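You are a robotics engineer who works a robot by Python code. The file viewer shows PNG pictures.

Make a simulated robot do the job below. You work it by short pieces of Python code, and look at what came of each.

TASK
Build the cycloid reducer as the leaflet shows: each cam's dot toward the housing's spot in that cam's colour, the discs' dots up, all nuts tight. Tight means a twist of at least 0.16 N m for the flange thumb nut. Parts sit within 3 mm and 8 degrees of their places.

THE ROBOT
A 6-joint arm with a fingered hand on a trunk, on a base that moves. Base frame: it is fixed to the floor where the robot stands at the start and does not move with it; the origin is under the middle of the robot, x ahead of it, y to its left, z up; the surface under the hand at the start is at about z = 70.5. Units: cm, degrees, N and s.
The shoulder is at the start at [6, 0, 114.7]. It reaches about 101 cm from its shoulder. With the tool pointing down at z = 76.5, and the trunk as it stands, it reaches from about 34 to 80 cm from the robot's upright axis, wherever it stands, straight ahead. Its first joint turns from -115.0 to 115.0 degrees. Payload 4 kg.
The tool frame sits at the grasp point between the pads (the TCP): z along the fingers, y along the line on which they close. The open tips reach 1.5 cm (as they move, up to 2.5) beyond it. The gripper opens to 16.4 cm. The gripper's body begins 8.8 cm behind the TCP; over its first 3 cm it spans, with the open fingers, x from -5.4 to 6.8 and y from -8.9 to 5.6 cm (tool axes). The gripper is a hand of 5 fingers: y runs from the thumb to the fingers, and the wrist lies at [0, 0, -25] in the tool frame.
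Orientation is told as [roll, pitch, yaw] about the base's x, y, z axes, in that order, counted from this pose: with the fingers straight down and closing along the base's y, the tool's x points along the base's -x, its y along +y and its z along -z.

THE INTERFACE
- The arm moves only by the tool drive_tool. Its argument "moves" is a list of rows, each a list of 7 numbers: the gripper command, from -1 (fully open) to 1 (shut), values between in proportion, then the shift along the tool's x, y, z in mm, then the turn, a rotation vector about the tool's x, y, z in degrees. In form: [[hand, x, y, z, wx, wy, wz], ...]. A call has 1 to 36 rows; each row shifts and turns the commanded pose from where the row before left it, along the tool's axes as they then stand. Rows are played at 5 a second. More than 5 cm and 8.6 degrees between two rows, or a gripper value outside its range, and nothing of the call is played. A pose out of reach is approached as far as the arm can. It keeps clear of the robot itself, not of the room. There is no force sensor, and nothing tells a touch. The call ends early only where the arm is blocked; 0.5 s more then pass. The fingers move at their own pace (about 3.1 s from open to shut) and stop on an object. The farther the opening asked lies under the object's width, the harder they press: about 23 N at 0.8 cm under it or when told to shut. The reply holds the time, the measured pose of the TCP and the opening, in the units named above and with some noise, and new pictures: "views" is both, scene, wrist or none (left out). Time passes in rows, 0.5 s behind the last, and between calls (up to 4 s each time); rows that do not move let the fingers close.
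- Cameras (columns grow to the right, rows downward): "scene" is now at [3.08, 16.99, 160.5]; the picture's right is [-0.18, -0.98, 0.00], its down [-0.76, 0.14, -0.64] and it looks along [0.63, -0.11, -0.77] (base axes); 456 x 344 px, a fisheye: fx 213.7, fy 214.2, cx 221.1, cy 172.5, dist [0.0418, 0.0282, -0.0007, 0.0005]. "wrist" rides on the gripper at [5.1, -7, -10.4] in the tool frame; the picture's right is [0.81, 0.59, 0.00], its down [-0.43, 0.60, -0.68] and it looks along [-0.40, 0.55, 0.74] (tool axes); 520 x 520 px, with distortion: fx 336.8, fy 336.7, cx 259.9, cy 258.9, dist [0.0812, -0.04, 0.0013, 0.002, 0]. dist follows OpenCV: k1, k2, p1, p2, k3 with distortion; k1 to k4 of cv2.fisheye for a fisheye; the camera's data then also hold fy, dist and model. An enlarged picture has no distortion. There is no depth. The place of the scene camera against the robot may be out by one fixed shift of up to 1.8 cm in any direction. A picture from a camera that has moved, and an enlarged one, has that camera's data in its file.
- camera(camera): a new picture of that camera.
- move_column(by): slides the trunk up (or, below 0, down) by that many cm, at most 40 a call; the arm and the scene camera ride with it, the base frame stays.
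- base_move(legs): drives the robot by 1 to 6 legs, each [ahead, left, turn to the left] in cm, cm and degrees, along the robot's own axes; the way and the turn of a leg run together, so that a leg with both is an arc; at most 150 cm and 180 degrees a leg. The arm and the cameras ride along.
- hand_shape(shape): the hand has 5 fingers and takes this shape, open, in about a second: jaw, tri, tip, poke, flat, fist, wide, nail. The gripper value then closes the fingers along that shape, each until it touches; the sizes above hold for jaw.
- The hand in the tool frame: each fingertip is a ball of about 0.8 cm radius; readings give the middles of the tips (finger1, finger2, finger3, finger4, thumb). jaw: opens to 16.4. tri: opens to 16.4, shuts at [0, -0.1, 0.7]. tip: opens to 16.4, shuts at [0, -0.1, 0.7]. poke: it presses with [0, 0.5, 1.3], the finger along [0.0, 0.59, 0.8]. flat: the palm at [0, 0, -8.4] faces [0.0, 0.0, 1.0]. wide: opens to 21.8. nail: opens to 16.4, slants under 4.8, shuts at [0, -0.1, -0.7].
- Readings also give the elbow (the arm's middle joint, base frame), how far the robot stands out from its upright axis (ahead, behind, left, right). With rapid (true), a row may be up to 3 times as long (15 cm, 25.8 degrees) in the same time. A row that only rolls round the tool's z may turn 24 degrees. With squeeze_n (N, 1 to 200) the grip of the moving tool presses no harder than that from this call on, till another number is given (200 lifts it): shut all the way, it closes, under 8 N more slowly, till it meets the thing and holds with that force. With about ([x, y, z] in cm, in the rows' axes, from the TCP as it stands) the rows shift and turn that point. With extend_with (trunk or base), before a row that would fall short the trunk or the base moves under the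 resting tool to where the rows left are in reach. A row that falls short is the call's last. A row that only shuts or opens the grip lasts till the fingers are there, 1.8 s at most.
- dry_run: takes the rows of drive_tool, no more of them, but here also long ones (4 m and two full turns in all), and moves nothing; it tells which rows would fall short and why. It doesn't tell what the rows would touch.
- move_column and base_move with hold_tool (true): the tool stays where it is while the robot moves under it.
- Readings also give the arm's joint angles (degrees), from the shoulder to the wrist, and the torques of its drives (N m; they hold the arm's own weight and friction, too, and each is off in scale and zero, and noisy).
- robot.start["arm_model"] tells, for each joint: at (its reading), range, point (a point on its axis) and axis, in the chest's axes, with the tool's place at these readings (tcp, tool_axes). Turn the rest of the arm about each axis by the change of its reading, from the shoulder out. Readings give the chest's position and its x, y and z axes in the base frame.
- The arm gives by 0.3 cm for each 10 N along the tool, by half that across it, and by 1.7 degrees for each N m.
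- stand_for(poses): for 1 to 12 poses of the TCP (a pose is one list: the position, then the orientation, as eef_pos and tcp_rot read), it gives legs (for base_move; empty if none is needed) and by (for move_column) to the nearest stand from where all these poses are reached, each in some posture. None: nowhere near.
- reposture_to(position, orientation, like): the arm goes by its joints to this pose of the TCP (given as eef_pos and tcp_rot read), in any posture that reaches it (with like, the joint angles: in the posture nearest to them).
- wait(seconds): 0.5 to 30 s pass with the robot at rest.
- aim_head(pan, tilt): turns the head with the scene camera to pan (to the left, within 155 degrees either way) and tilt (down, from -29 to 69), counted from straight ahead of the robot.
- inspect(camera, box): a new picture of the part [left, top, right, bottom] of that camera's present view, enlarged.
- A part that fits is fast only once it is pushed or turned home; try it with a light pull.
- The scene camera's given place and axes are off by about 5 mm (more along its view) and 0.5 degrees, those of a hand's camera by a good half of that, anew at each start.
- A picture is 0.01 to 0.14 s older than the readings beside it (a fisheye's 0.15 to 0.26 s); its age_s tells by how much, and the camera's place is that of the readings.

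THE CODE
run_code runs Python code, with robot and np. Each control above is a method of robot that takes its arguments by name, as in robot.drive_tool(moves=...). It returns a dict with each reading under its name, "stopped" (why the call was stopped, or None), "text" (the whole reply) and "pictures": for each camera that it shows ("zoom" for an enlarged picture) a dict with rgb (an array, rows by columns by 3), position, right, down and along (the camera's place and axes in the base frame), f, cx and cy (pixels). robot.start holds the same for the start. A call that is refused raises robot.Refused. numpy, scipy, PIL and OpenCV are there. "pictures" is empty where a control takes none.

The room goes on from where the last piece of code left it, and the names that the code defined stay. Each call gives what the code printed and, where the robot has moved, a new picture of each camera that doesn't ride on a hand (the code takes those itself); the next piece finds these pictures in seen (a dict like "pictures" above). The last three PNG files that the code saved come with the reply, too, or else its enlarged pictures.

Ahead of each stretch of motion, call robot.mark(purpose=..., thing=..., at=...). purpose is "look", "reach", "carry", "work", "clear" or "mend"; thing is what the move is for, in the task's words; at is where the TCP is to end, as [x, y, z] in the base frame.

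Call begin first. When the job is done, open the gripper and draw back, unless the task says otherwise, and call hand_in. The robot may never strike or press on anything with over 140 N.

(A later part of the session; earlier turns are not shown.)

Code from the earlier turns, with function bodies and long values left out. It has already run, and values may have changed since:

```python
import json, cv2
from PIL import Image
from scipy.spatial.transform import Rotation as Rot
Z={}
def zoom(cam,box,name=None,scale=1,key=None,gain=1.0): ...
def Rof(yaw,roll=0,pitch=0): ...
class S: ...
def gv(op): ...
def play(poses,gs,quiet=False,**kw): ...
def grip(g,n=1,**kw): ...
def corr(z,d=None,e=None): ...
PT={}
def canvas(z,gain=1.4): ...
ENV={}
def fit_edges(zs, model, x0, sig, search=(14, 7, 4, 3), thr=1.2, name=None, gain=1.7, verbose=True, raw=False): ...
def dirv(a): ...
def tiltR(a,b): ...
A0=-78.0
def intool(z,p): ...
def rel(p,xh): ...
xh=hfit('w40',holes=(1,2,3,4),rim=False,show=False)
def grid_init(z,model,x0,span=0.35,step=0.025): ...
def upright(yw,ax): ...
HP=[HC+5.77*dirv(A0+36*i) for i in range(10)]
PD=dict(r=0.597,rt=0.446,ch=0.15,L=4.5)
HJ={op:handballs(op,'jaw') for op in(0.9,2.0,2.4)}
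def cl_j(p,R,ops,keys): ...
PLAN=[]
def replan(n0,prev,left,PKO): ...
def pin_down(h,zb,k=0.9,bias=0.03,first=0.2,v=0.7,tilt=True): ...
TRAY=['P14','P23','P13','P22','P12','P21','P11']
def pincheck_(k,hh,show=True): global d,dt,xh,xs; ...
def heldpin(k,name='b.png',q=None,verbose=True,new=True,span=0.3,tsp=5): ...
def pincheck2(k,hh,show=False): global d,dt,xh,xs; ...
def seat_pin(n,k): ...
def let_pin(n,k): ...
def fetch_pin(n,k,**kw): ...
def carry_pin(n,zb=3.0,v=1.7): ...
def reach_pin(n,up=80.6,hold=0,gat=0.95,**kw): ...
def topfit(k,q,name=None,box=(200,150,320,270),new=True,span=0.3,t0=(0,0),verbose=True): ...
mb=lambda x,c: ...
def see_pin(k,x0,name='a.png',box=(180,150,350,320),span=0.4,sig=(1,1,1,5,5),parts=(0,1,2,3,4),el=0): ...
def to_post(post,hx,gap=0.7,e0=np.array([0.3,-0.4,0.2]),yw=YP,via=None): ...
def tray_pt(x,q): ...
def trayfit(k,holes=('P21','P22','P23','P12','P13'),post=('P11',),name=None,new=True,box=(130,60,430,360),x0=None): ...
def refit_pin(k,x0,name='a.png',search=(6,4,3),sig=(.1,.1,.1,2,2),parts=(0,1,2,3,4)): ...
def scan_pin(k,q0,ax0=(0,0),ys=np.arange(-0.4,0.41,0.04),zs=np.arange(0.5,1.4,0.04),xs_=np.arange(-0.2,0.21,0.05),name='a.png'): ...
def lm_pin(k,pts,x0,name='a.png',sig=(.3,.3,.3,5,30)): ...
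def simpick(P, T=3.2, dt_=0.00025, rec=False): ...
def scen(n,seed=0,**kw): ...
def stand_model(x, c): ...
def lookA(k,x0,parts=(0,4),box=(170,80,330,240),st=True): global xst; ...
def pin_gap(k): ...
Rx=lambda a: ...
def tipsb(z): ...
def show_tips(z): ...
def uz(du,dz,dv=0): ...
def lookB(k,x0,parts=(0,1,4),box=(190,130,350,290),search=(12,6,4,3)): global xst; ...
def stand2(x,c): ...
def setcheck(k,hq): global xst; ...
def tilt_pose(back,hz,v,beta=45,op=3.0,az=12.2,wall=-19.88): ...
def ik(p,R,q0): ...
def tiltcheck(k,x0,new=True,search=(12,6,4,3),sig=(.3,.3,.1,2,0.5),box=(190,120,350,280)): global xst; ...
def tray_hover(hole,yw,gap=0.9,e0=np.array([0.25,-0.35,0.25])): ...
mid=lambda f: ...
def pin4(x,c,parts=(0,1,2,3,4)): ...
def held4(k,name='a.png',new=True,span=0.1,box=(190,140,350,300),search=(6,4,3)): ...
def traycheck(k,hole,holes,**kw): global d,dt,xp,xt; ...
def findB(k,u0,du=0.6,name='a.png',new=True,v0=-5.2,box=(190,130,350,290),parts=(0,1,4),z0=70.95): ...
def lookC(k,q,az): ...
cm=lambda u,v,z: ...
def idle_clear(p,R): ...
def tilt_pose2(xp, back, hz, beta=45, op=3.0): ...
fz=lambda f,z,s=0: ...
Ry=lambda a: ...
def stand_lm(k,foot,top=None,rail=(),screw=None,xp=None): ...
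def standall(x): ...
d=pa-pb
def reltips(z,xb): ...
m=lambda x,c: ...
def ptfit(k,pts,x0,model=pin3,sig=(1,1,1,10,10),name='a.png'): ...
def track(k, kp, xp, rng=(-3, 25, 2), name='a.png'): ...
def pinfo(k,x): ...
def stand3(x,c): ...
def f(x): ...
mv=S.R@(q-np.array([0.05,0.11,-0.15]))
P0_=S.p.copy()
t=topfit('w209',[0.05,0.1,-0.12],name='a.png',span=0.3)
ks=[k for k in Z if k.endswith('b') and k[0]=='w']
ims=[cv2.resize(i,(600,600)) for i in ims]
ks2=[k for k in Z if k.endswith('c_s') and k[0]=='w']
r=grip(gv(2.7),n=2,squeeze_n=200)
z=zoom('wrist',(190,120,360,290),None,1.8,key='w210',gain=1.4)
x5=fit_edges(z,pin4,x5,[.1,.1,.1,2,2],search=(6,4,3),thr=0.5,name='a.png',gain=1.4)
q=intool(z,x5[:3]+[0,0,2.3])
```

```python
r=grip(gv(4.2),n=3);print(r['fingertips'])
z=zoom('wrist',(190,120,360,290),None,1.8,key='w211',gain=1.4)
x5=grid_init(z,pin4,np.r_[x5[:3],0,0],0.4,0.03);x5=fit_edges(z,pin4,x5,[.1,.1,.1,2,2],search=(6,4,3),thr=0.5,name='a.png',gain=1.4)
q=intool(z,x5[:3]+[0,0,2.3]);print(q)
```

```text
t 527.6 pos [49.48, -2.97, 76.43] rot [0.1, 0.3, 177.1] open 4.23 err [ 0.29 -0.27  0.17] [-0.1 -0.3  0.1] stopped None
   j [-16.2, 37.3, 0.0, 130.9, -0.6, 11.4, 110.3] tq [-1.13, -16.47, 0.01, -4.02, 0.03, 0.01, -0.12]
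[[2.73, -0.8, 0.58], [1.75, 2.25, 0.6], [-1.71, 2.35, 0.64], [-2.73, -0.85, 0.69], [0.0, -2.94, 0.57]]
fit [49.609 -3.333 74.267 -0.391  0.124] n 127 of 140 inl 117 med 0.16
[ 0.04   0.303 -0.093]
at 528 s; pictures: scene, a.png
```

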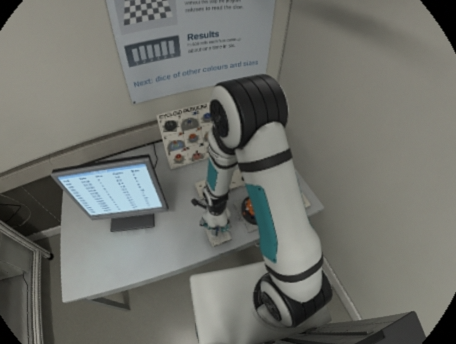

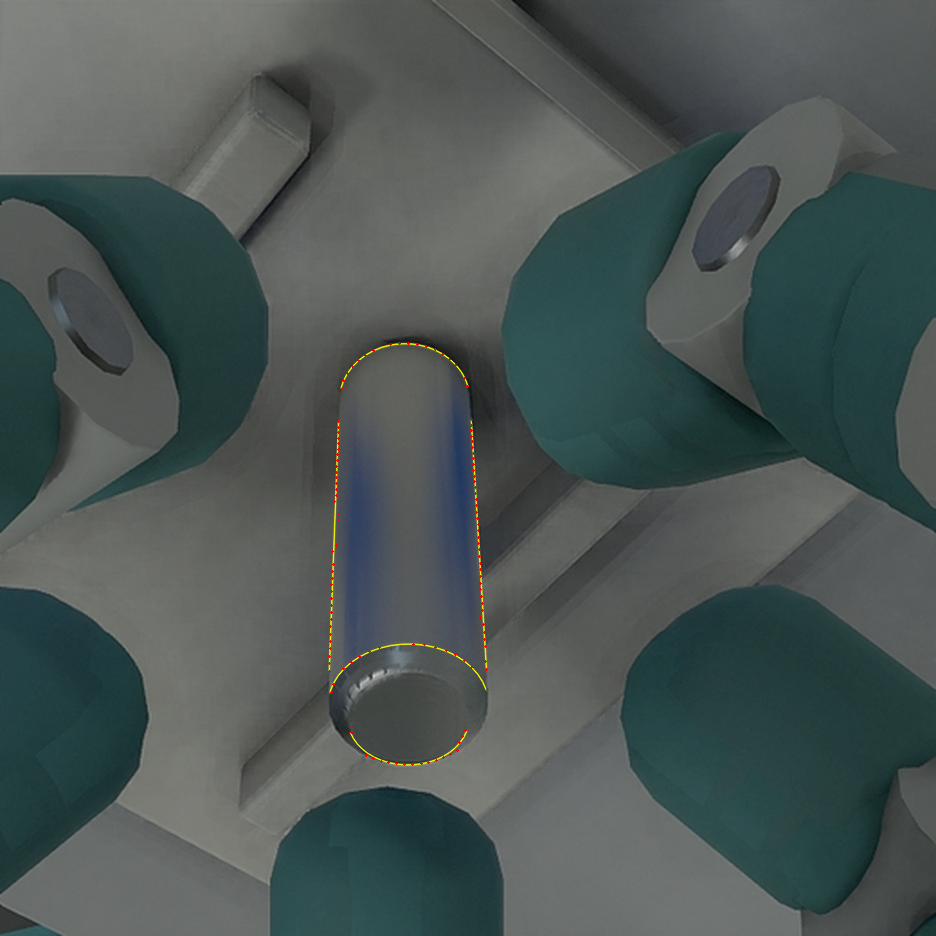

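```python
mv=S.R@np.array([0,0.1,0.08])
P0_=S.p.copy()
r=play([(P0_+mv,S.R.copy())]*2,[gv(2.6)]*2);print(r['fingertips'])
z=zoom('wrist',(190,120,360,290),None,1.8,key='w212',gain=1.4)
x5=grid_init(z,pin4,np.r_[x5[:3],0,0],0.4,0.03);x5=fit_edges(z,pin4,x5,[.1,.1,.1,2,2],search=(6,4,3),thr=0.5,gain=1.4)
q=intool(z,x5[:3]+[0,0,2.3]);print(q)
if np.hypot(q[0]-0.04,q[1]-0.11)<0.16:
    r=grip(1.0,n=4,squeeze_n=20);print(r['fingertips'])
    S.held=np.array([0.05,0.1,-0.13]);S.ax=np.array([0,0,1.])
    t=topfit('w213',[0.05,0.1,-0.12],name='a.png',span=0.3);print('top',t)
```

```text
t 528.5 pos [49.45, -3.06, 76.48] rot [0.1, 0.3, 177.1] open 3.07 err [ 0.26 -0.26  0.3 ] [-0.1 -0.3  0.1] stopped None
   j [-16.1, 37.4, 0.0, 131.0, -0.6, 11.2, 110.2] tq [-1.29, -16.88, 0.19, -3.99, -0.03, 0.02, -0.06]
[[2.09, -0.72, 0.6], [1.22, 1.72, 0.49], [-1.18, 1.65, 0.58], [-2.03, -0.66, 0.59], [0.02, -2.2, 0.61]]
fit [49.713 -3.569 74.136 -0.228  0.136] n 110 of 140 inl 103 med 0.14
[ 0.083  0.206 -0.155]
t 530.4 pos [49.45, -3.06, 76.47] rot [0.1, 0.3, 177.1] open 0.85 err [ 0.26 -0.26  0.29] [-0.1 -0.3  0.1] stopped None
   j [-16.1, 37.4, 0.0, 131.0, -0.6, 11.2, 110.2] tq [-1.18, -17.01, 0.15, -4.0, 0.01, 0.02, -0.08]
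[[1.15, -0.42, 0.56], [0.66, 0.93, 0.56], [-0.53, 0.87, 0.72], [-0.96, -0.33, 0.63], [0.01, -1.09, 0.63]]
fit [49.753 -3.368 76.512 -0.018 -0.004] n 68 of 80 inl 62 med 0.19
top [ 0.111  0.012 -0.231]
at 530 s; pictures: scene, a.png
```

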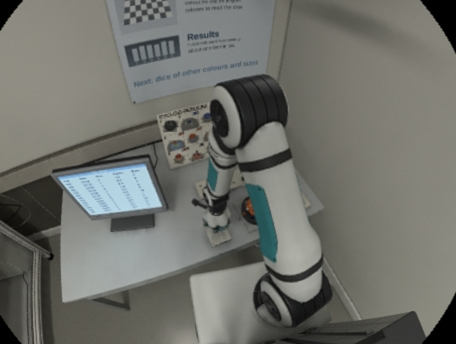

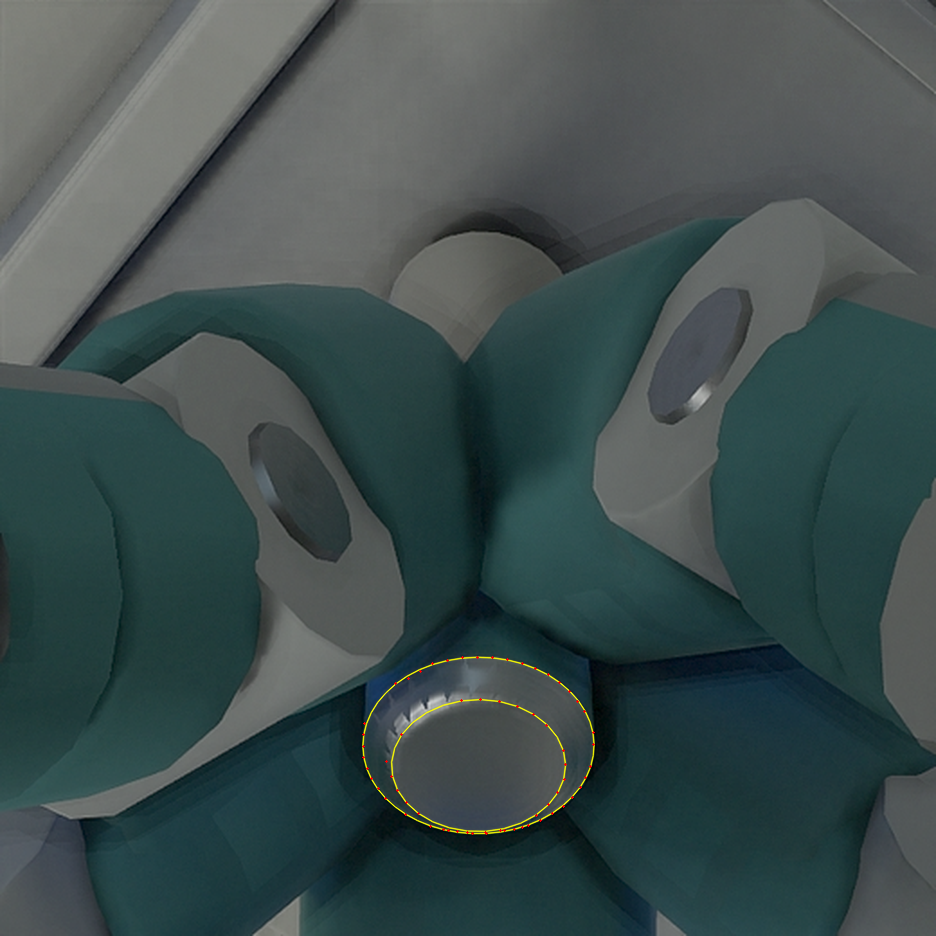

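```python
x=heldpin('w213s',name=None)
PLAN[7]=('PB',-183,6,-198)
r=carry_pin(7)
print(r['fingertips'])
if r['opening']>0.4: pincheck_('w214',6)
```

```text
fit [49.747 -3.374 76.5   -0.65  -0.049] n 113 of 120 inl 105 med 0.11
held [ 0.105  0.018 -0.219] [0.    0.012 1.   ] at pads [0.105 0.028] pads [ 0.07 -0.01  0.62]
t 533.8 pos [52.13, -19.66, 80.7] rot [0.2, 0.2, 162.3] open 0.86 err [ 0.26 -0.44  0.12] [-0.3 -0.1  0.3] stopped None
   j [9.5, 31.0, 0.0, 130.4, -0.6, 18.4, 99.3] tq [-0.73, -16.4, 0.21, -5.13, -0.02, -0.1, -0.06]
[[1.15, -0.42, 0.56], [0.7, 0.79, 0.58], [-0.53, 0.87, 0.72], [-0.85, -0.34, 0.58], [0.01, -1.09, 0.63]]
fit [ 56.436 -23.565  73.26  -77.961  -0.018   0.006] n 123 of 160 inl 121 med 0.1
fit [ 52.294 -19.726  80.842  -0.775   0.286] n 112 of 120 inl 105 med 0.09
held [ 0.103  0.011 -0.218] [-0.001  0.013  1.   ] at pads [0.103 0.021] pads [ 0.1  -0.04  0.61]
foot off hole [ 0.126 -0.082  2.983] radial -0.148 tilt [-0.76  0.28]
at 534 s; pictures: scene, a.png, b.png
```

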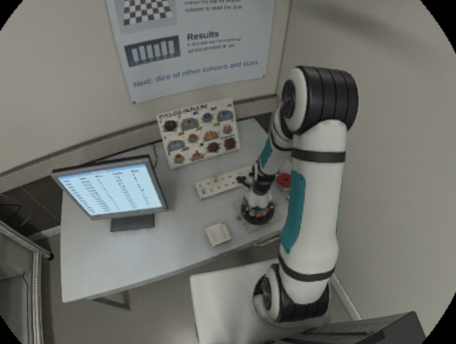

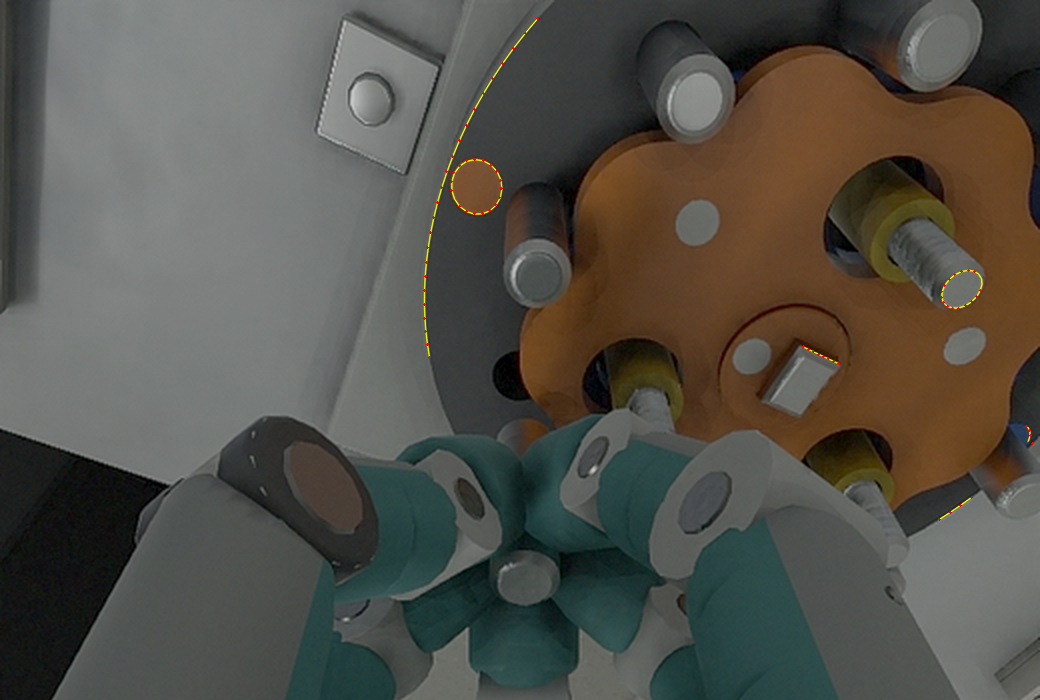

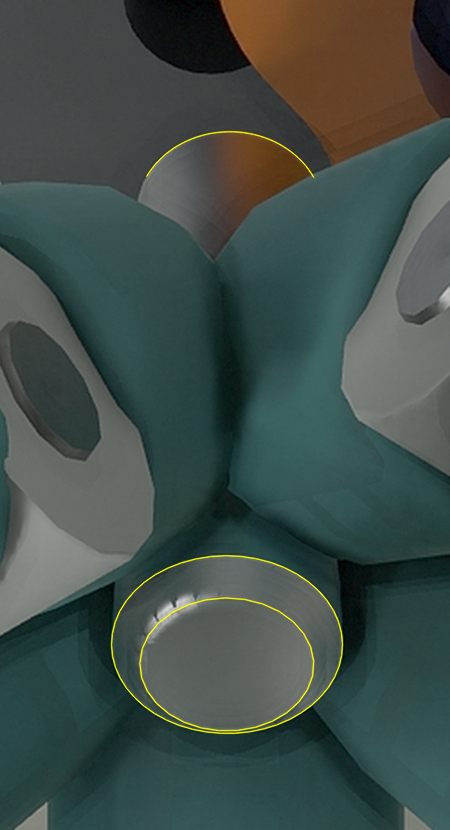

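```python
print(seat_pin(7,215))
```

```text
t 534.9 pos [51.99, -19.46, 78.09] rot [-0.8, 0.5, 162.3] open 0.86 err [ 0.29 -0.28  0.14] [-0.1 -0.4  0.3] stopped None
   j [10.0, 35.2, 0.0, 129.7, 3.0, 14.3, 95.3] tq [-1.31, -17.16, 0.23, -4.38, 0.1, -0.13, -0.17]
fit [ 56.449 -23.533  73.303 -77.991   0.002   0.009] n 88 of 98 inl 88 med 0.16
top moved [-0. -0.  0.] foot off hole [0.101 0.05  0.343] radial -0.042 tilt [ 0.13 -0.42]
t 535.9 pos [51.78, -19.57, 77.16] rot [-0.8, 0.5, 162.3] open 0.86 err [ 0.17 -0.35 -0.02] [-0.1 -0.4  0.3] stopped None
   j [10.0, 36.5, 0.0, 129.5, 3.2, 13.2, 95.2] tq [-1.51, -17.18, 0.16, -3.95, -0.03, -0.04, -0.02]
fit [ 56.229 -23.518  73.23  -77.934  -0.003   0.005] n 85 of 96 inl 85 med 0.12
top moved [-0.01 -0.   -0.  ] foot off hole [ 0.001  0.069 -0.334] radial 0.045 tilt [ 0.05 -0.33]
t 537.4 pos [51.77, -19.55, 77.18] rot [-0.8, 0.5, 162.3] open 1.92 err [ 0.16 -0.33 -0.02] [-0.1 -0.4  0.3] stopped None
   j [10.0, 36.5, 0.0, 129.6, 3.3, 13.3, 95.1] tq [-1.43, -16.62, 0.08, -4.43, 0.01, 0.0, -0.1]
fit [ 56.227 -23.515  73.217 -77.935  -0.001   0.009] n 88 of 96 inl 88 med 0.13
pin top [-0.02  -0.001  3.461]
True
at 537 s; pictures: scene, a.png, b.png
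```

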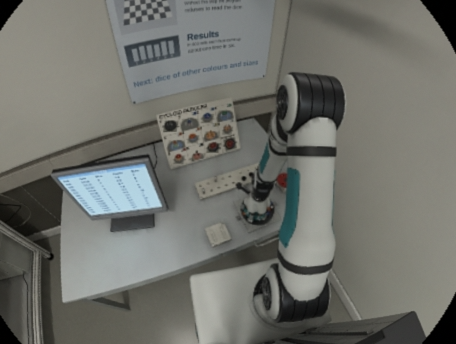

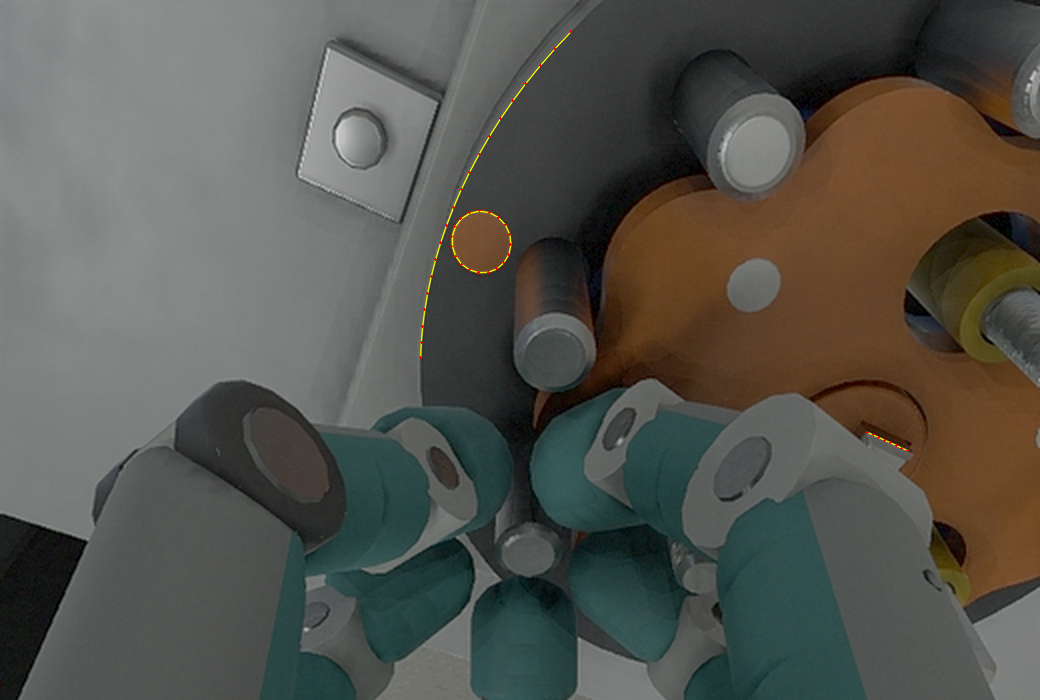

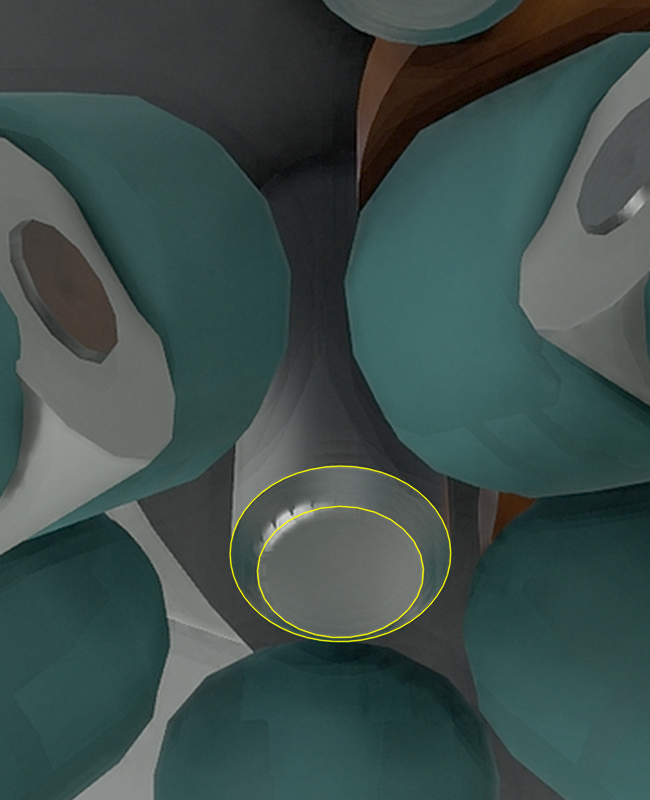

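```python
print({k:PT[k].round(2) for k in TRAY},[k for k in ENV])
replan(8,-198,TRAY,['P11','P23'])
reach_pin(8,dry=True);
```

```text
{'P11': array([70.03, -0.13, 75.25]), 'P23': array([75.94, -6.99, 75.25])} ['housing', 'plate', 'st12', 'st132', 'st252', 'tray', 'P11', 'N0', 'N1', 'N2', 'bstand', 'ostand', 'red', 'rstand', 'discs', 'ocam', 'shaft', 'sl0', 'sl1', 'sl2', 'Q0', 'Q1', 'Q2', 'Q3', 'Q4', 'Q5', 'Q9', 'rail1', 'rail2', 'P23']
('P11', -222, 7, -222) 4.39
('P23', -222, 8, -222) 8.53
every row is in reach
fingertips at the last pose, as now bent (base frame): [[71.8, -0.7, 77.0], [70.1, -1.6, 77.0], [68.6, -0.3, 76.9], [69.4, 1.5, 77.0], [71.4, 1.3, 77.0]]
at 537 s; pictures: scene
```

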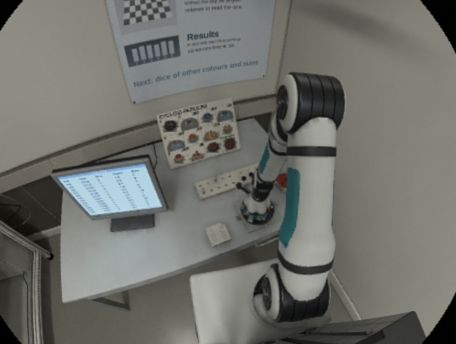

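```python
print(fetch_pin(8,216))
```

```text
t 540.2 pos [70.11, 0.07, 77.57] rot [0.0, 0.1, 138.3] open 2.48 err [ 0.14 -0.22  0.17] [-0.1 -0.1  0.3] stopped None
   j [-13.0, 52.3, 0.0, 91.6, 0.1, 35.8, 145.1] tq [-1.59, -24.12, 0.33, -7.37, 0.08, -0.09, -0.15]
fit [70.07  -0.157 75.024  0.003  0.004] n 85 of 192 inl 58 med 0.38
pin in tool [-0.25   0.228  2.415]
t 543.0 pos [69.89, 0.11, 75.09] rot [-0.1, 0.1, 138.3] open 0.78 err [ 0.19 -0.29  0.21] [ 0.  -0.1  0.3] stopped None
   j [-13.2, 55.2, 0.0, 90.9, 0.2, 33.7, 145.2] tq [-1.19, -24.42, 0.15, -7.42, 0.04, -0.04, -0.1]
[[1.03, -0.47, 0.57], [0.69, 0.9, 0.64], [-0.59, 0.79, 0.74], [-0.96, -0.32, 0.58], [0.03, -1.1, 0.57]]
top [ 0.036  0.164 -0.234] open 0.78
t 548.6 pos [50.8, -22.79, 80.77] rot [-0.1, 0.3, 138.0] open 0.74 err [ 0.29 -0.29  0.1 ] [-0.1 -0.3  0. ] stopped None
   j [14.7, 30.5, 0.0, 131.4, 0.1, 17.9, 117.6] tq [-1.45, -16.44, 0.1, -5.05, 0.0, -0.09, -0.04]
fit [ 56.282 -23.492  73.299 -77.92   -0.024   0.056] n 195 of 242 inl 190 med 0.18
fit [ 50.873 -22.977  81.029  -0.331  -0.673] n 101 of 120 inl 97 med 0.12
held [ 0.085  0.112 -0.293] [0.014 0.001 1.   ] at pads [0.097 0.113] pads [ 0.04 -0.04  0.62]
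foot off hole [ 0.382 -0.108  3.126] radial -0.391 tilt [-0.31 -0.73]
True
at 549 s; pictures: scene, a.png, b.png
```

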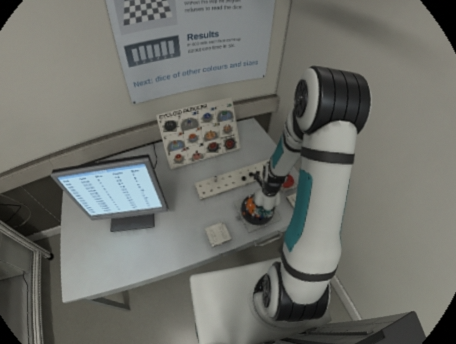

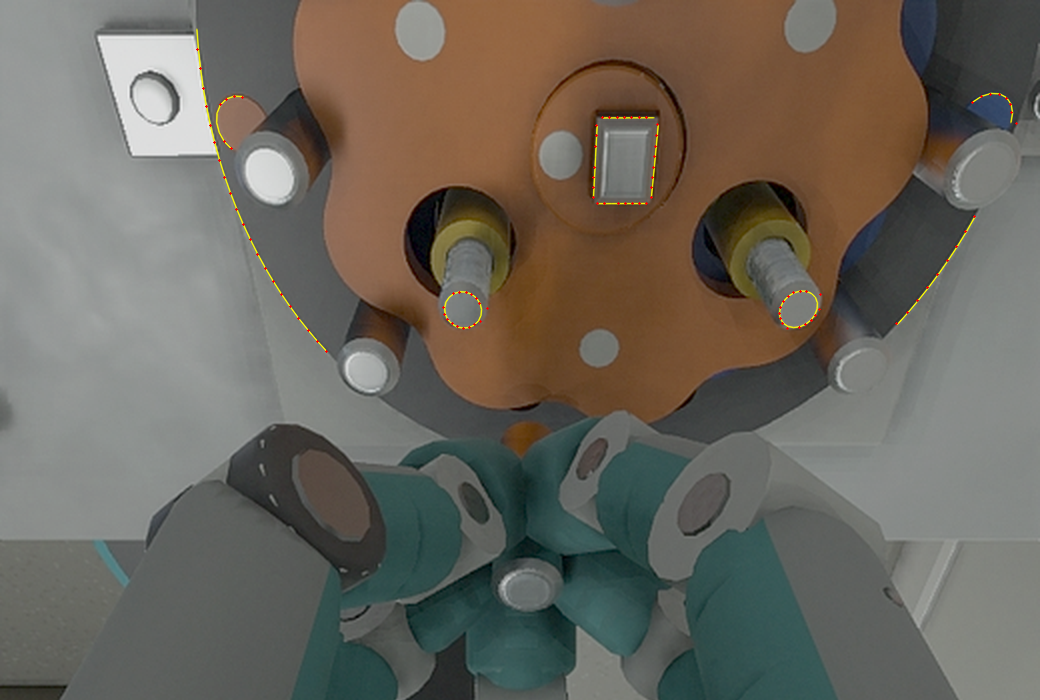

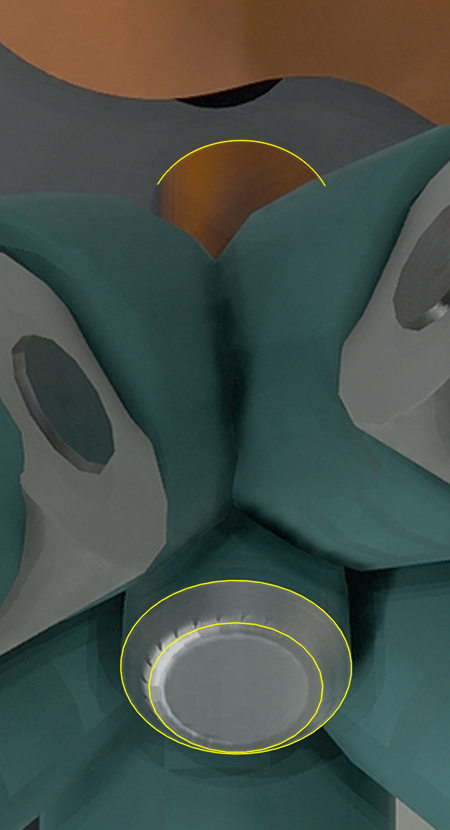

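```python
pin_down(7,2.5,bias=0.05,first=0.6,v=0.6)
mv=pincheck2('w217',7)
if np.hypot(*d[:2])<0.25: print(seat_pin(8,218))
```

```text
t 549.5 pos [50.5, -22.8, 80.19] rot [0.2, -0.3, 138.0] open 0.74 err [ 0.32 -0.38  0.14] [-0.3 -0.4  0. ] stopped None
   j [14.7, 31.3, 0.0, 131.4, -0.1, 17.6, 117.9] tq [-0.9, -15.35, 0.21, -5.25, 0.11, -0.06, -0.12]
fit [ 56.293 -23.656  73.371 -77.829  -0.096   0.005] n 183 of 220 inl 177 med 0.16
top moved [ 0. -0.  0.] foot off hole [0.024 0.004 2.598] radial -0.023 tilt [-0.26 -0.16]
t 550.5 pos [50.61, -22.54, 77.94] rot [0.1, -1.1, 137.9] open 0.74 err [ 0.49 -0.1   0.14] [ 0.1 -0.  -0.1] stopped None
   j [14.8, 35.3, 0.0, 129.9, 1.4, 15.7, 116.3] tq [-1.58, -17.31, 0.22, -4.67, 0.03, -0.06, -0.1]
fit [ 56.256 -23.567  73.264 -77.828  -0.099  -0.006] n 135 of 184 inl 130 med 0.17
top moved [ 0. -0. -0.] foot off hole [-0.008  0.1    0.39 ] radial 0.018 tilt [0.27 0.32]
t 551.4 pos [50.37, -22.77, 77.11] rot [0.1, -1.1, 137.9] open 0.74 err [ 0.24 -0.24  0.12] [ 0.1 -0.  -0.1] stopped None
   j [15.1, 36.6, 0.0, 129.6, 1.5, 14.6, 115.9] tq [-0.71, -16.62, 0.32, -4.08, 0.09, -0.04, -0.12]
fit [ 56.408 -23.509  73.304 -77.834  -0.072  -0.043] n 108 of 154 inl 99 med 0.18
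top moved [-0.  0.  0.] foot off hole [-0.111 -0.005 -0.405] radial 0.11 tilt [0.26 0.26]
t 552.8 pos [50.34, -22.77, 77.13] rot [0.1, -1.1, 137.9] open 1.92 err [ 0.21 -0.24  0.12] [ 0.1 -0.  -0.1] stopped None
   j [15.1, 36.6, 0.0, 129.6, 1.5, 14.6, 116.0] tq [-1.28, -16.76, 0.22, -4.45, 0.04, 0.01, -0.08]
fit [ 56.402 -23.5    73.324 -77.812  -0.052  -0.022] n 106 of 154 inl 97 med 0.12
pin top [-0.008  0.015  3.337]
True
at 553 s; pictures: scene, a.png, b.png
```

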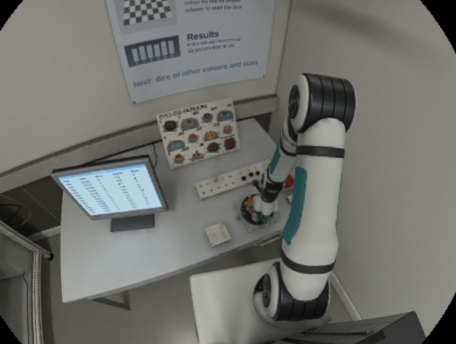

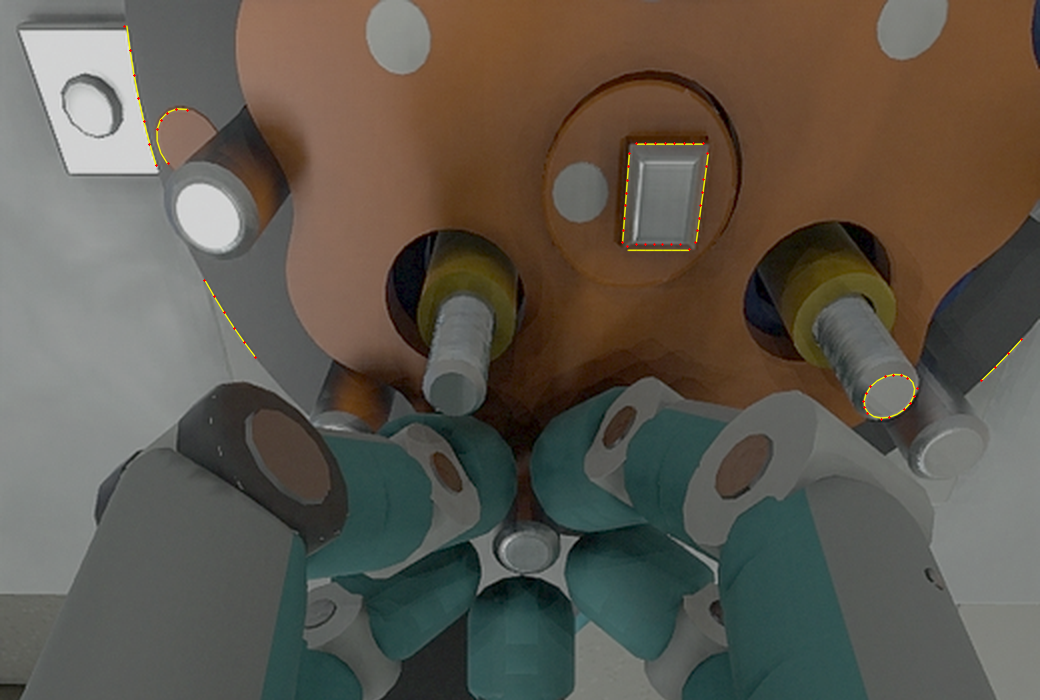

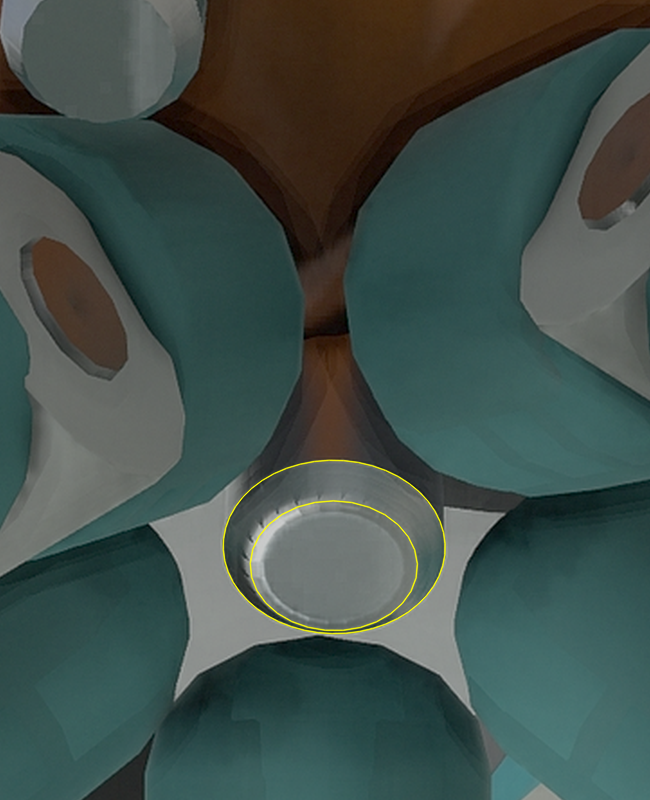

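```python
print(fetch_pin(9,219,up=81.0))
```

```text
t 555.8 pos [76.15, -6.94, 77.66] rot [0.2, 0.0, 138.1] open 2.43 err [ 0.27 -0.37  0.26] [-0.1  0.1  0.1] stopped None
   j [-5.7, 57.9, 0.0, 79.7, -0.2, 42.3, 138.2] tq [-1.33, -25.81, 0.19, -8.3, -0.05, -0.11, -0.09]
fit [75.652 -7.135 74.967  0.001 -0.002] n 82 of 192 inl 68 med 0.31
pin in tool [-0.264  0.404  2.739]
t 558.7 pos [75.72, -6.96, 74.79] rot [0.1, 0.1, 138.1] open 0.67 err [ 0.22 -0.39  0.23] [-0.1 -0.   0.1] stopped None
   j [-5.7, 60.8, 0.0, 79.3, -0.2, 39.7, 138.3] tq [-1.24, -25.94, 0.19, -7.44, 0.0, 0.25, -0.07]
[[1.01, -0.27, 0.66], [0.62, 1.0, 0.54], [-0.71, 0.91, 0.56], [-1.04, -0.29, 0.64], [-0.04, -1.0, 0.56]]
top [ 0.188  0.048 -0.135] open 0.67
t 564.1 pos [51.65, -26.32, 80.67] rot [0.1, 0.0, 138.1] open 0.67 err [ 0.39 -0.3   0.  ] [-0.1  0.1  0.1] stopped None
   j [19.4, 31.9, 0.0, 128.3, -0.2, 19.7, 113.3] tq [-0.82, -16.67, 0.13, -5.12, -0.04, -0.08, -0.11]
fit [ 56.441 -23.614  73.44  -78.156   0.035   0.017] n 202 of 246 inl 173 med 0.19
fit [ 51.892 -26.679  80.897   4.864   0.301] n 67 of 120 inl 38 med 0.88
held [ 0.257  0.121 -0.039] [-0.058 -0.058  0.997] at pads [0.22  0.084] pads [-0.03  0.07  0.59]
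foot off hole [0.43  0.198 2.874] radial -0.472 tilt [4.83 0.28]
True
at 564 s; pictures: scene, a.png, b.png
```

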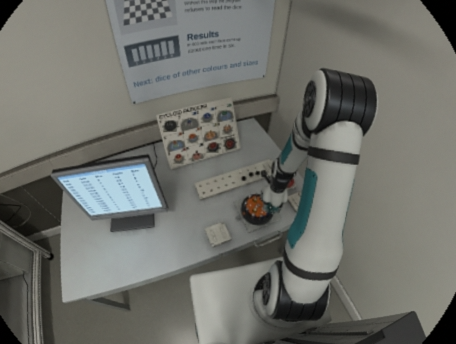

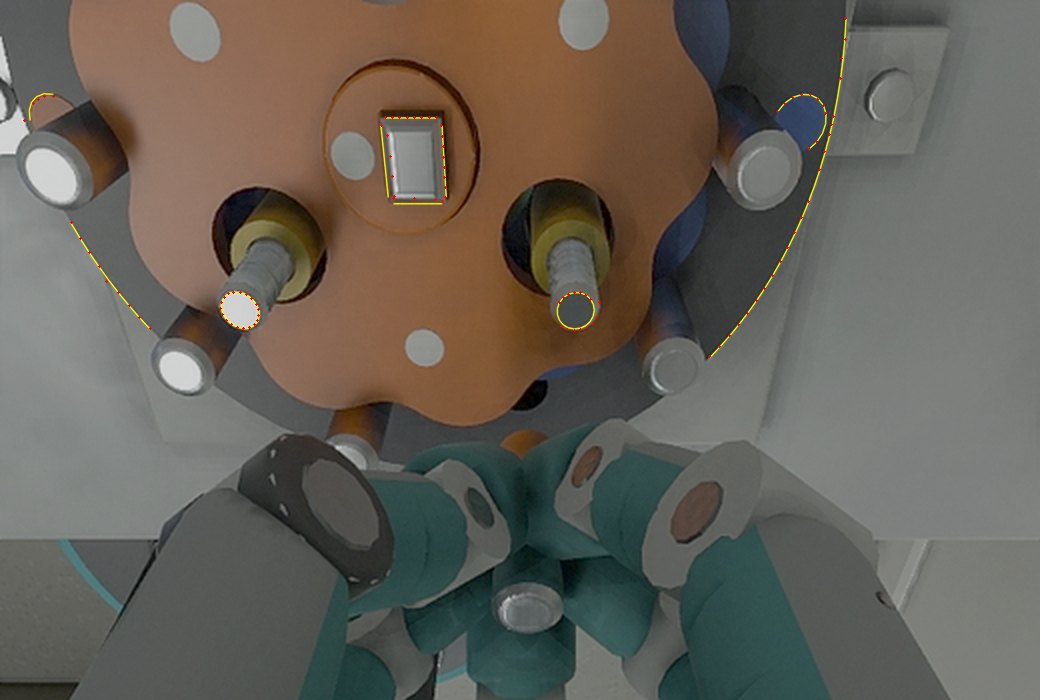

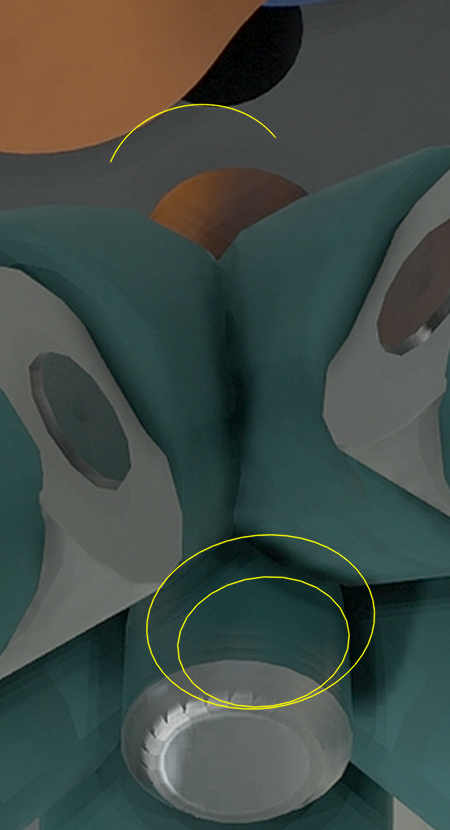

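```python
S.held=np.array([0.03,0.14,-0.6]);S.ax=np.array([0,0,1.])
xs=heldpin('w219c_s',new=False,span=0.25)
d=rel(xs[:3]+tiltR(xs[3],xs[4])@[0,0,-PD['L']],xh)-5.77*dirv(xh[3]+36*8);dt=xs[3:]-xh[4:]
print('foot off hole',d.round(3),'radial',(d@dirv(A0+36*8)).round(3),'tilt',dt.round(2))
for i in (6,7):ENV['Q%d'%i]=ENV['Q0'] if False else None
print(ENV['Q0'],HP[0])
```

```text
fit [ 51.559 -26.604  81.486   0.49   -3.541] n 106 of 120 inl 96 med 0.14
held [-0.042  0.288 -0.627] [ 0.043 -0.047  0.998] at pads [0.011 0.231] pads [-0.03  0.07  0.59]
foot off hole [ 0.406 -0.078  3.456] radial -0.312 tilt [ 0.45 -3.56]
('cyl', array([ 57.6  , -29.164,  73.35 ]), 0.6, 76.75) [ 57.6   -29.164  73.35 ]
at 564 s; pictures: b.png
```

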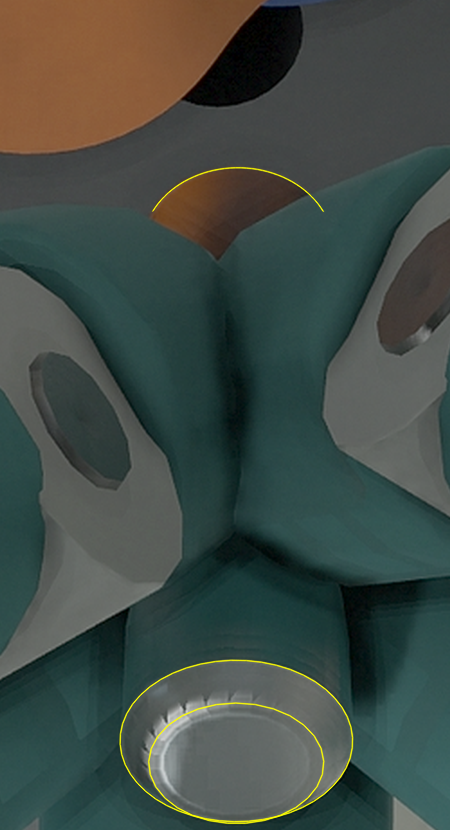

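```python
for i in (6,7):ENV['Q%d'%i]=('cyl',HP[i].copy(),0.6,76.75)
print(HJ.keys())
for yw in (-212,-217,-222,-227,-232,-240,-250,-260):
    Rn=upright(yw,S.ax)
    for zb in (-0.25,-0.42):
        p=HP[8]+[0,0,zb]-Rn@(S.held+4.6*S.ax)+Rn@np.array([0.02,0.12,0.14])
        print(yw,zb,{k:round(float(v),2) for k,v in cl_j(p,Rn,(0.9,),['Q7','Q9','st252','st132','discs','sl2']).items()},{k:round(float(v),2) for k,v in cl_j(p,Rn,[o for o in HJ if 1.5<o<2.2],['Q7','Q9','st252']).items()})
```

```text
dict_keys([0.9, 2.0, 2.4])
-212 -0.25 {'Q7': 0.32, 'Q9': 0.44, 'st252': -0.49, 'st132': 0.73, 'discs': -0.32, 'sl2': 0.34} {'Q7': 0.13, 'Q9': 0.3, 'st252': -0.56}
-212 -0.42 {'Q7': 0.24, 'Q9': 0.39, 'st252': -0.52, 'st132': 0.62, 'discs': -0.49, 'sl2': 0.21} {'Q7': 0.08, 'Q9': 0.26, 'st252': -0.62}
-217 -0.25 {'Q7': 0.18, 'Q9': 0.27, 'st252': -0.22, 'st132': 0.84, 'discs': -0.32, 'sl2': 0.43} {'Q7': -0.05, 'Q9': 0.09, 'st252': -0.24}
-217 -0.42 {'Q7': 0.1, 'Q9': 0.19, 'st252': -0.24, 'st132': 0.75, 'discs': -0.49, 'sl2': 0.31} {'Q7': -0.11, 'Q9': 0.03, 'st252': -0.27}
-222 -0.25 {'Q7': 0.08, 'Q9': 0.11, 'st252': 0.07, 'st132': 1.03, 'discs': -0.32, 'sl2': 0.54} {'Q7': -0.2, 'Q9': -0.12, 'st252': 0.08}
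-222 -0.42 {'Q7': -0.01, 'Q9': 0.01, 'st252': 0.06, 'st132': 0.94, 'discs': -0.49, 'sl2': 0.43} {'Q7': -0.27, 'Q9': -0.19, 'st252': 0.08}
-227 -0.25 {'Q7': -0.0, 'Q9': -0.03, 'st252': 0.38, 'st132': 1.27, 'discs': -0.32, 'sl2': 0.67} {'Q7': -0.31, 'Q9': -0.29, 'st252': 0.39}
-227 -0.42 {'Q7': -0.1, 'Q9': -0.14, 'st252': 0.37, 'st132': 1.2, 'discs': -0.49, 'sl2': 0.59} {'Q7': -0.39, 'Q9': -0.39, 'st252': 0.39}
-232 -0.25 {'Q7': -0.05, 'Q9': -0.13, 'st252': 0.68, 'st132': 1.55, 'discs': -0.32, 'sl2': 0.82} {'Q7': -0.38, 'Q9': -0.43, 'st252': 0.68}
-232 -0.42 {'Q7': -0.15, 'Q9': -0.26, 'st252': 0.68, 'st132': 1.49, 'discs': -0.49, 'sl2': 0.76} {'Q7': -0.47, 'Q9': -0.55, 'st252': 0.68}
-240 -0.25 {'Q7': -0.05, 'Q9': -0.23, 'st252': 0.59, 'st132': 2.03, 'discs': -0.32, 'sl2': 0.78} {'Q7': -0.39, 'Q9': -0.56, 'st252': 0.59}
-240 -0.42 {'Q7': -0.15, 'Q9': -0.36, 'st252': 0.58, 'st132': 2.0, 'discs': -0.49, 'sl2': 0.71} {'Q7': -0.49, 'Q9': -0.67, 'st252': 0.59}
-250 -0.25 {'Q7': 0.08, 'Q9': -0.2, 'st252': -0.03, 'st132': 1.93, 'discs': -0.32, 'sl2': 0.49} {'Q7': -0.23, 'Q9': -0.5, 'st252': -0.03}
-250 -0.42 {'Q7': -0.01, 'Q9': -0.32, 'st252': -0.05, 'st132': 1.88, 'discs': -0.49, 'sl2': 0.39} {'Q7': -0.3, 'Q9': -0.62, 'st252': -0.03}
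-260 -0.25 {'Q7': 0.32, 'Q9': -0.01, 'st252': -0.59, 'st132': 1.47, 'discs': -0.31, 'sl2': 0.3} {'Q7': 0.08, 'Q9': -0.23, 'st252': -0.66}
-260 -0.42 {'Q7': 0.25, 'Q9': -0.11, 'st252': -0.63, 'st132': 1.4, 'discs': -0.48, 'sl2': 0.18} {'Q7': 0.03, 'Q9': -0.32, 'st252': -0.73}
at 564 s; pictures: none, as the robot has not moved
```

```python
print(ENV['discs'])
for fr in (0,0.5,1):
  for yw in (-219,-222,-225):
    Rn=Rot.from_rotvec(fr*Rot.from_matrix(upright(yw,S.ax)@Rof(yw).T).as_rotvec()).as_matrix()@Rof(yw)
    for zb in (-0.12,):
        p=HP[8]+[0,0,zb]-Rn@(S.held+4.6*S.ax)+Rn@np.array([0.02,0.12,0.14])
        print(fr,yw,zb,{k:round(float(v),2) for k,v in cl_j(p,Rn,(0.9,),['Q7','Q9','st252','discs']).items()},{k:round(float(v),2) for k,v in cl_j(p,Rn,[2.0],['Q7','Q9','st252']).items()})
# for comparison: the last insertion
Rn=Rof(-222);p=HP[7]+[0,0,-0.405]-Rn@(np.array([0.085,0.112,4.6-0.293]))+Rn@np.array([0.02,0.12,0.14])
print({k:round(float(v),2) for k,v in cl_j(p,Rn,(0.9,),['Q6','st132','discs']).items()},{k:round(float(v),2) for k,v in cl_j(p,Rn,[2.0],['Q6','st132']).items()})
```

```text
('cyl', array([ 56.4 , -23.52,  73.35]), 5.65, 75.55)
0 -219 -0.12 {'Q7': 0.28, 'Q9': 0.36, 'st252': 0.23, 'discs': -0.13} {'Q7': 0.05, 'Q9': 0.1, 'st252': 0.11}
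0 -222 -0.12 {'Q7': 0.19, 'Q9': 0.29, 'st252': 0.38, 'discs': -0.13} {'Q7': -0.06, 'Q9': 0.02, 'st252': 0.28}
0 -225 -0.12 {'Q7': 0.12, 'Q9': 0.24, 'st252': 0.54, 'discs': -0.13} {'Q7': -0.16, 'Q9': -0.06, 'st252': 0.45}
0.5 -219 -0.12 {'Q7': 0.24, 'Q9': 0.3, 'st252': 0.07, 'discs': -0.16} {'Q7': -0.0, 'Q9': 0.06, 'st252': -0.01}
0.5 -222 -0.12 {'Q7': 0.17, 'Q9': 0.23, 'st252': 0.23, 'discs': -0.16} {'Q7': -0.1, 'Q9': -0.03, 'st252': 0.17}
0.5 -225 -0.12 {'Q7': 0.11, 'Q9': 0.16, 'st252': 0.4, 'discs': -0.16} {'Q7': -0.18, 'Q9': -0.12, 'st252': 0.35}
1 -219 -0.12 {'Q7': 0.21, 'Q9': 0.26, 'st252': -0.07, 'discs': -0.19} {'Q7': -0.05, 'Q9': 0.04, 'st252': -0.11}
1 -222 -0.12 {'Q7': 0.16, 'Q9': 0.17, 'st252': 0.1, 'discs': -0.19} {'Q7': -0.12, 'Q9': -0.07, 'st252': 0.08}
1 -225 -0.12 {'Q7': 0.11, 'Q9': 0.09, 'st252': 0.28, 'discs': -0.19} {'Q7': -0.19, 'Q9': -0.18, 'st252': 0.27}
{'Q6': 0.21, 'st132': 0.43, 'discs': -0.07} {'Q6': -0.07, 'st132': 0.32}
at 564 s; pictures: none, as the robot has not moved
```

```python
dt=dt*0.35
pin_down(8,2.5,bias=0.05,first=0.5,v=0.6)
mv=pincheck2('w220',8)
if np.hypot(*d[:2])<0.25 and np.linalg.norm(mv)<0.1:
    pin_down(8,0.3,bias=0.03,tilt=False)
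    mv=pincheck2('w221',8,show=True)
```

```text
t 564.8 pos [51.3, -26.32, 79.67] rot [0.6, -0.7, 137.9] open 0.68 err [ 0.36 -0.36 -0.04] [ 0.2 -0.3 -0.1] stopped None
   j [19.3, 33.5, 0.0, 127.7, -0.7, 19.6, 113.8] tq [-1.32, -16.95, 0.36, -5.37, -0.01, 0.02, -0.07]
fit [ 56.344 -23.618  73.328 -78.144   0.075   0.033] n 176 of 230 inl 155 med 0.17
top moved [-0.01 -0.01 -0.  ] foot off hole [ 0.055 -0.071  2.508] radial -0.012 tilt [ 0.55 -2.62]
t 566.0 pos [51.22, -26.14, 77.48] rot [0.6, -0.7, 137.9] open 0.68 err [ 0.35 -0.23 -0.03] [ 0.2 -0.3 -0.1] stopped None
   j [19.3, 37.0, 0.0, 126.9, -0.9, 16.9, 114.0] tq [-1.64, -17.61, 0.16, -4.48, -0.08, -0.12, -0.05]
fit [ 56.328 -23.703  73.482 -78.049  -0.008   0.036] n 113 of 178 inl 108 med 0.1
top moved [-0.01 -0.01 -0.  ] foot off hole [-0.068 -0.007  0.3  ] radial 0.063 tilt [ 0.59 -2.63]
at 566 s; pictures: scene, a.png
```

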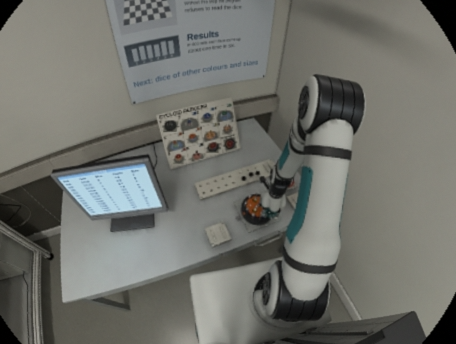

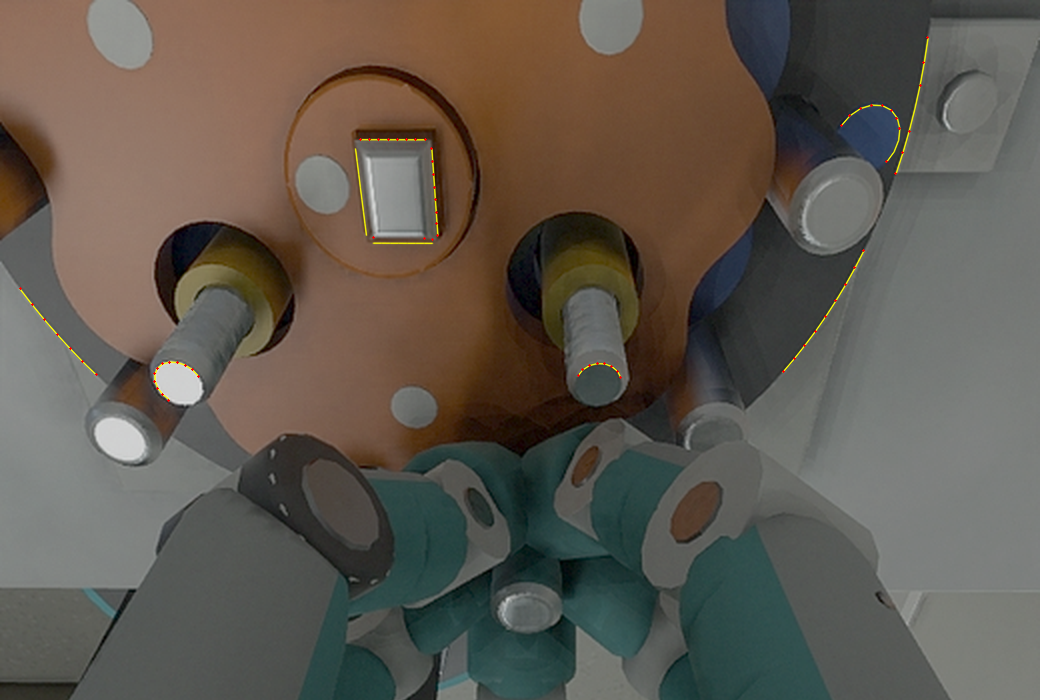

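```python
pin_down(8,-0.18,bias=0,first=0.2,v=0.3,tilt=False,k=0.6)
mv=pincheck2('w222',8)
if np.linalg.norm(mv)<0.15 and d[2]<-0.04 and np.hypot(*d[:2])<0.18: print(let_pin(9,223))
```

```text
t 566.7 pos [51.24, -26.35, 77.14] rot [0.6, -0.7, 137.9] open 0.68 err [ 0.33 -0.44  0.11] [ 0.2 -0.3 -0.1] stopped None
   j [19.5, 37.9, 0.0, 126.5, -0.8, 16.4, 113.8] tq [-0.66, -17.14, 0.48, -4.18, 0.02, -0.06, -0.09]
fit [ 56.32  -23.586  73.3   -78.036  -0.023   0.008] n 97 of 148 inl 84 med 0.2
top moved [-0.    0.01 -0.  ] foot off hole [-0.017 -0.119 -0.153] radial 0.074 tilt [ 0.59 -2.72]
t 568.5 pos [51.22, -26.31, 77.17] rot [0.6, -0.7, 137.9] open 2.28 err [ 0.31 -0.4   0.12] [ 0.2 -0.3 -0.1] stopped None
   j [19.4, 37.8, 0.0, 126.6, -0.8, 16.4, 113.9] tq [-1.42, -16.95, 0.28, -5.03, -0.09, -0.1, -0.03]
fit [ 56.317 -23.593  73.284 -78.031  -0.042   0.02 ] n 95 of 148 inl 90 med 0.13
pin top [-0.023  0.015  3.517]
True
at 569 s; pictures: scene, a.png, b.png
```

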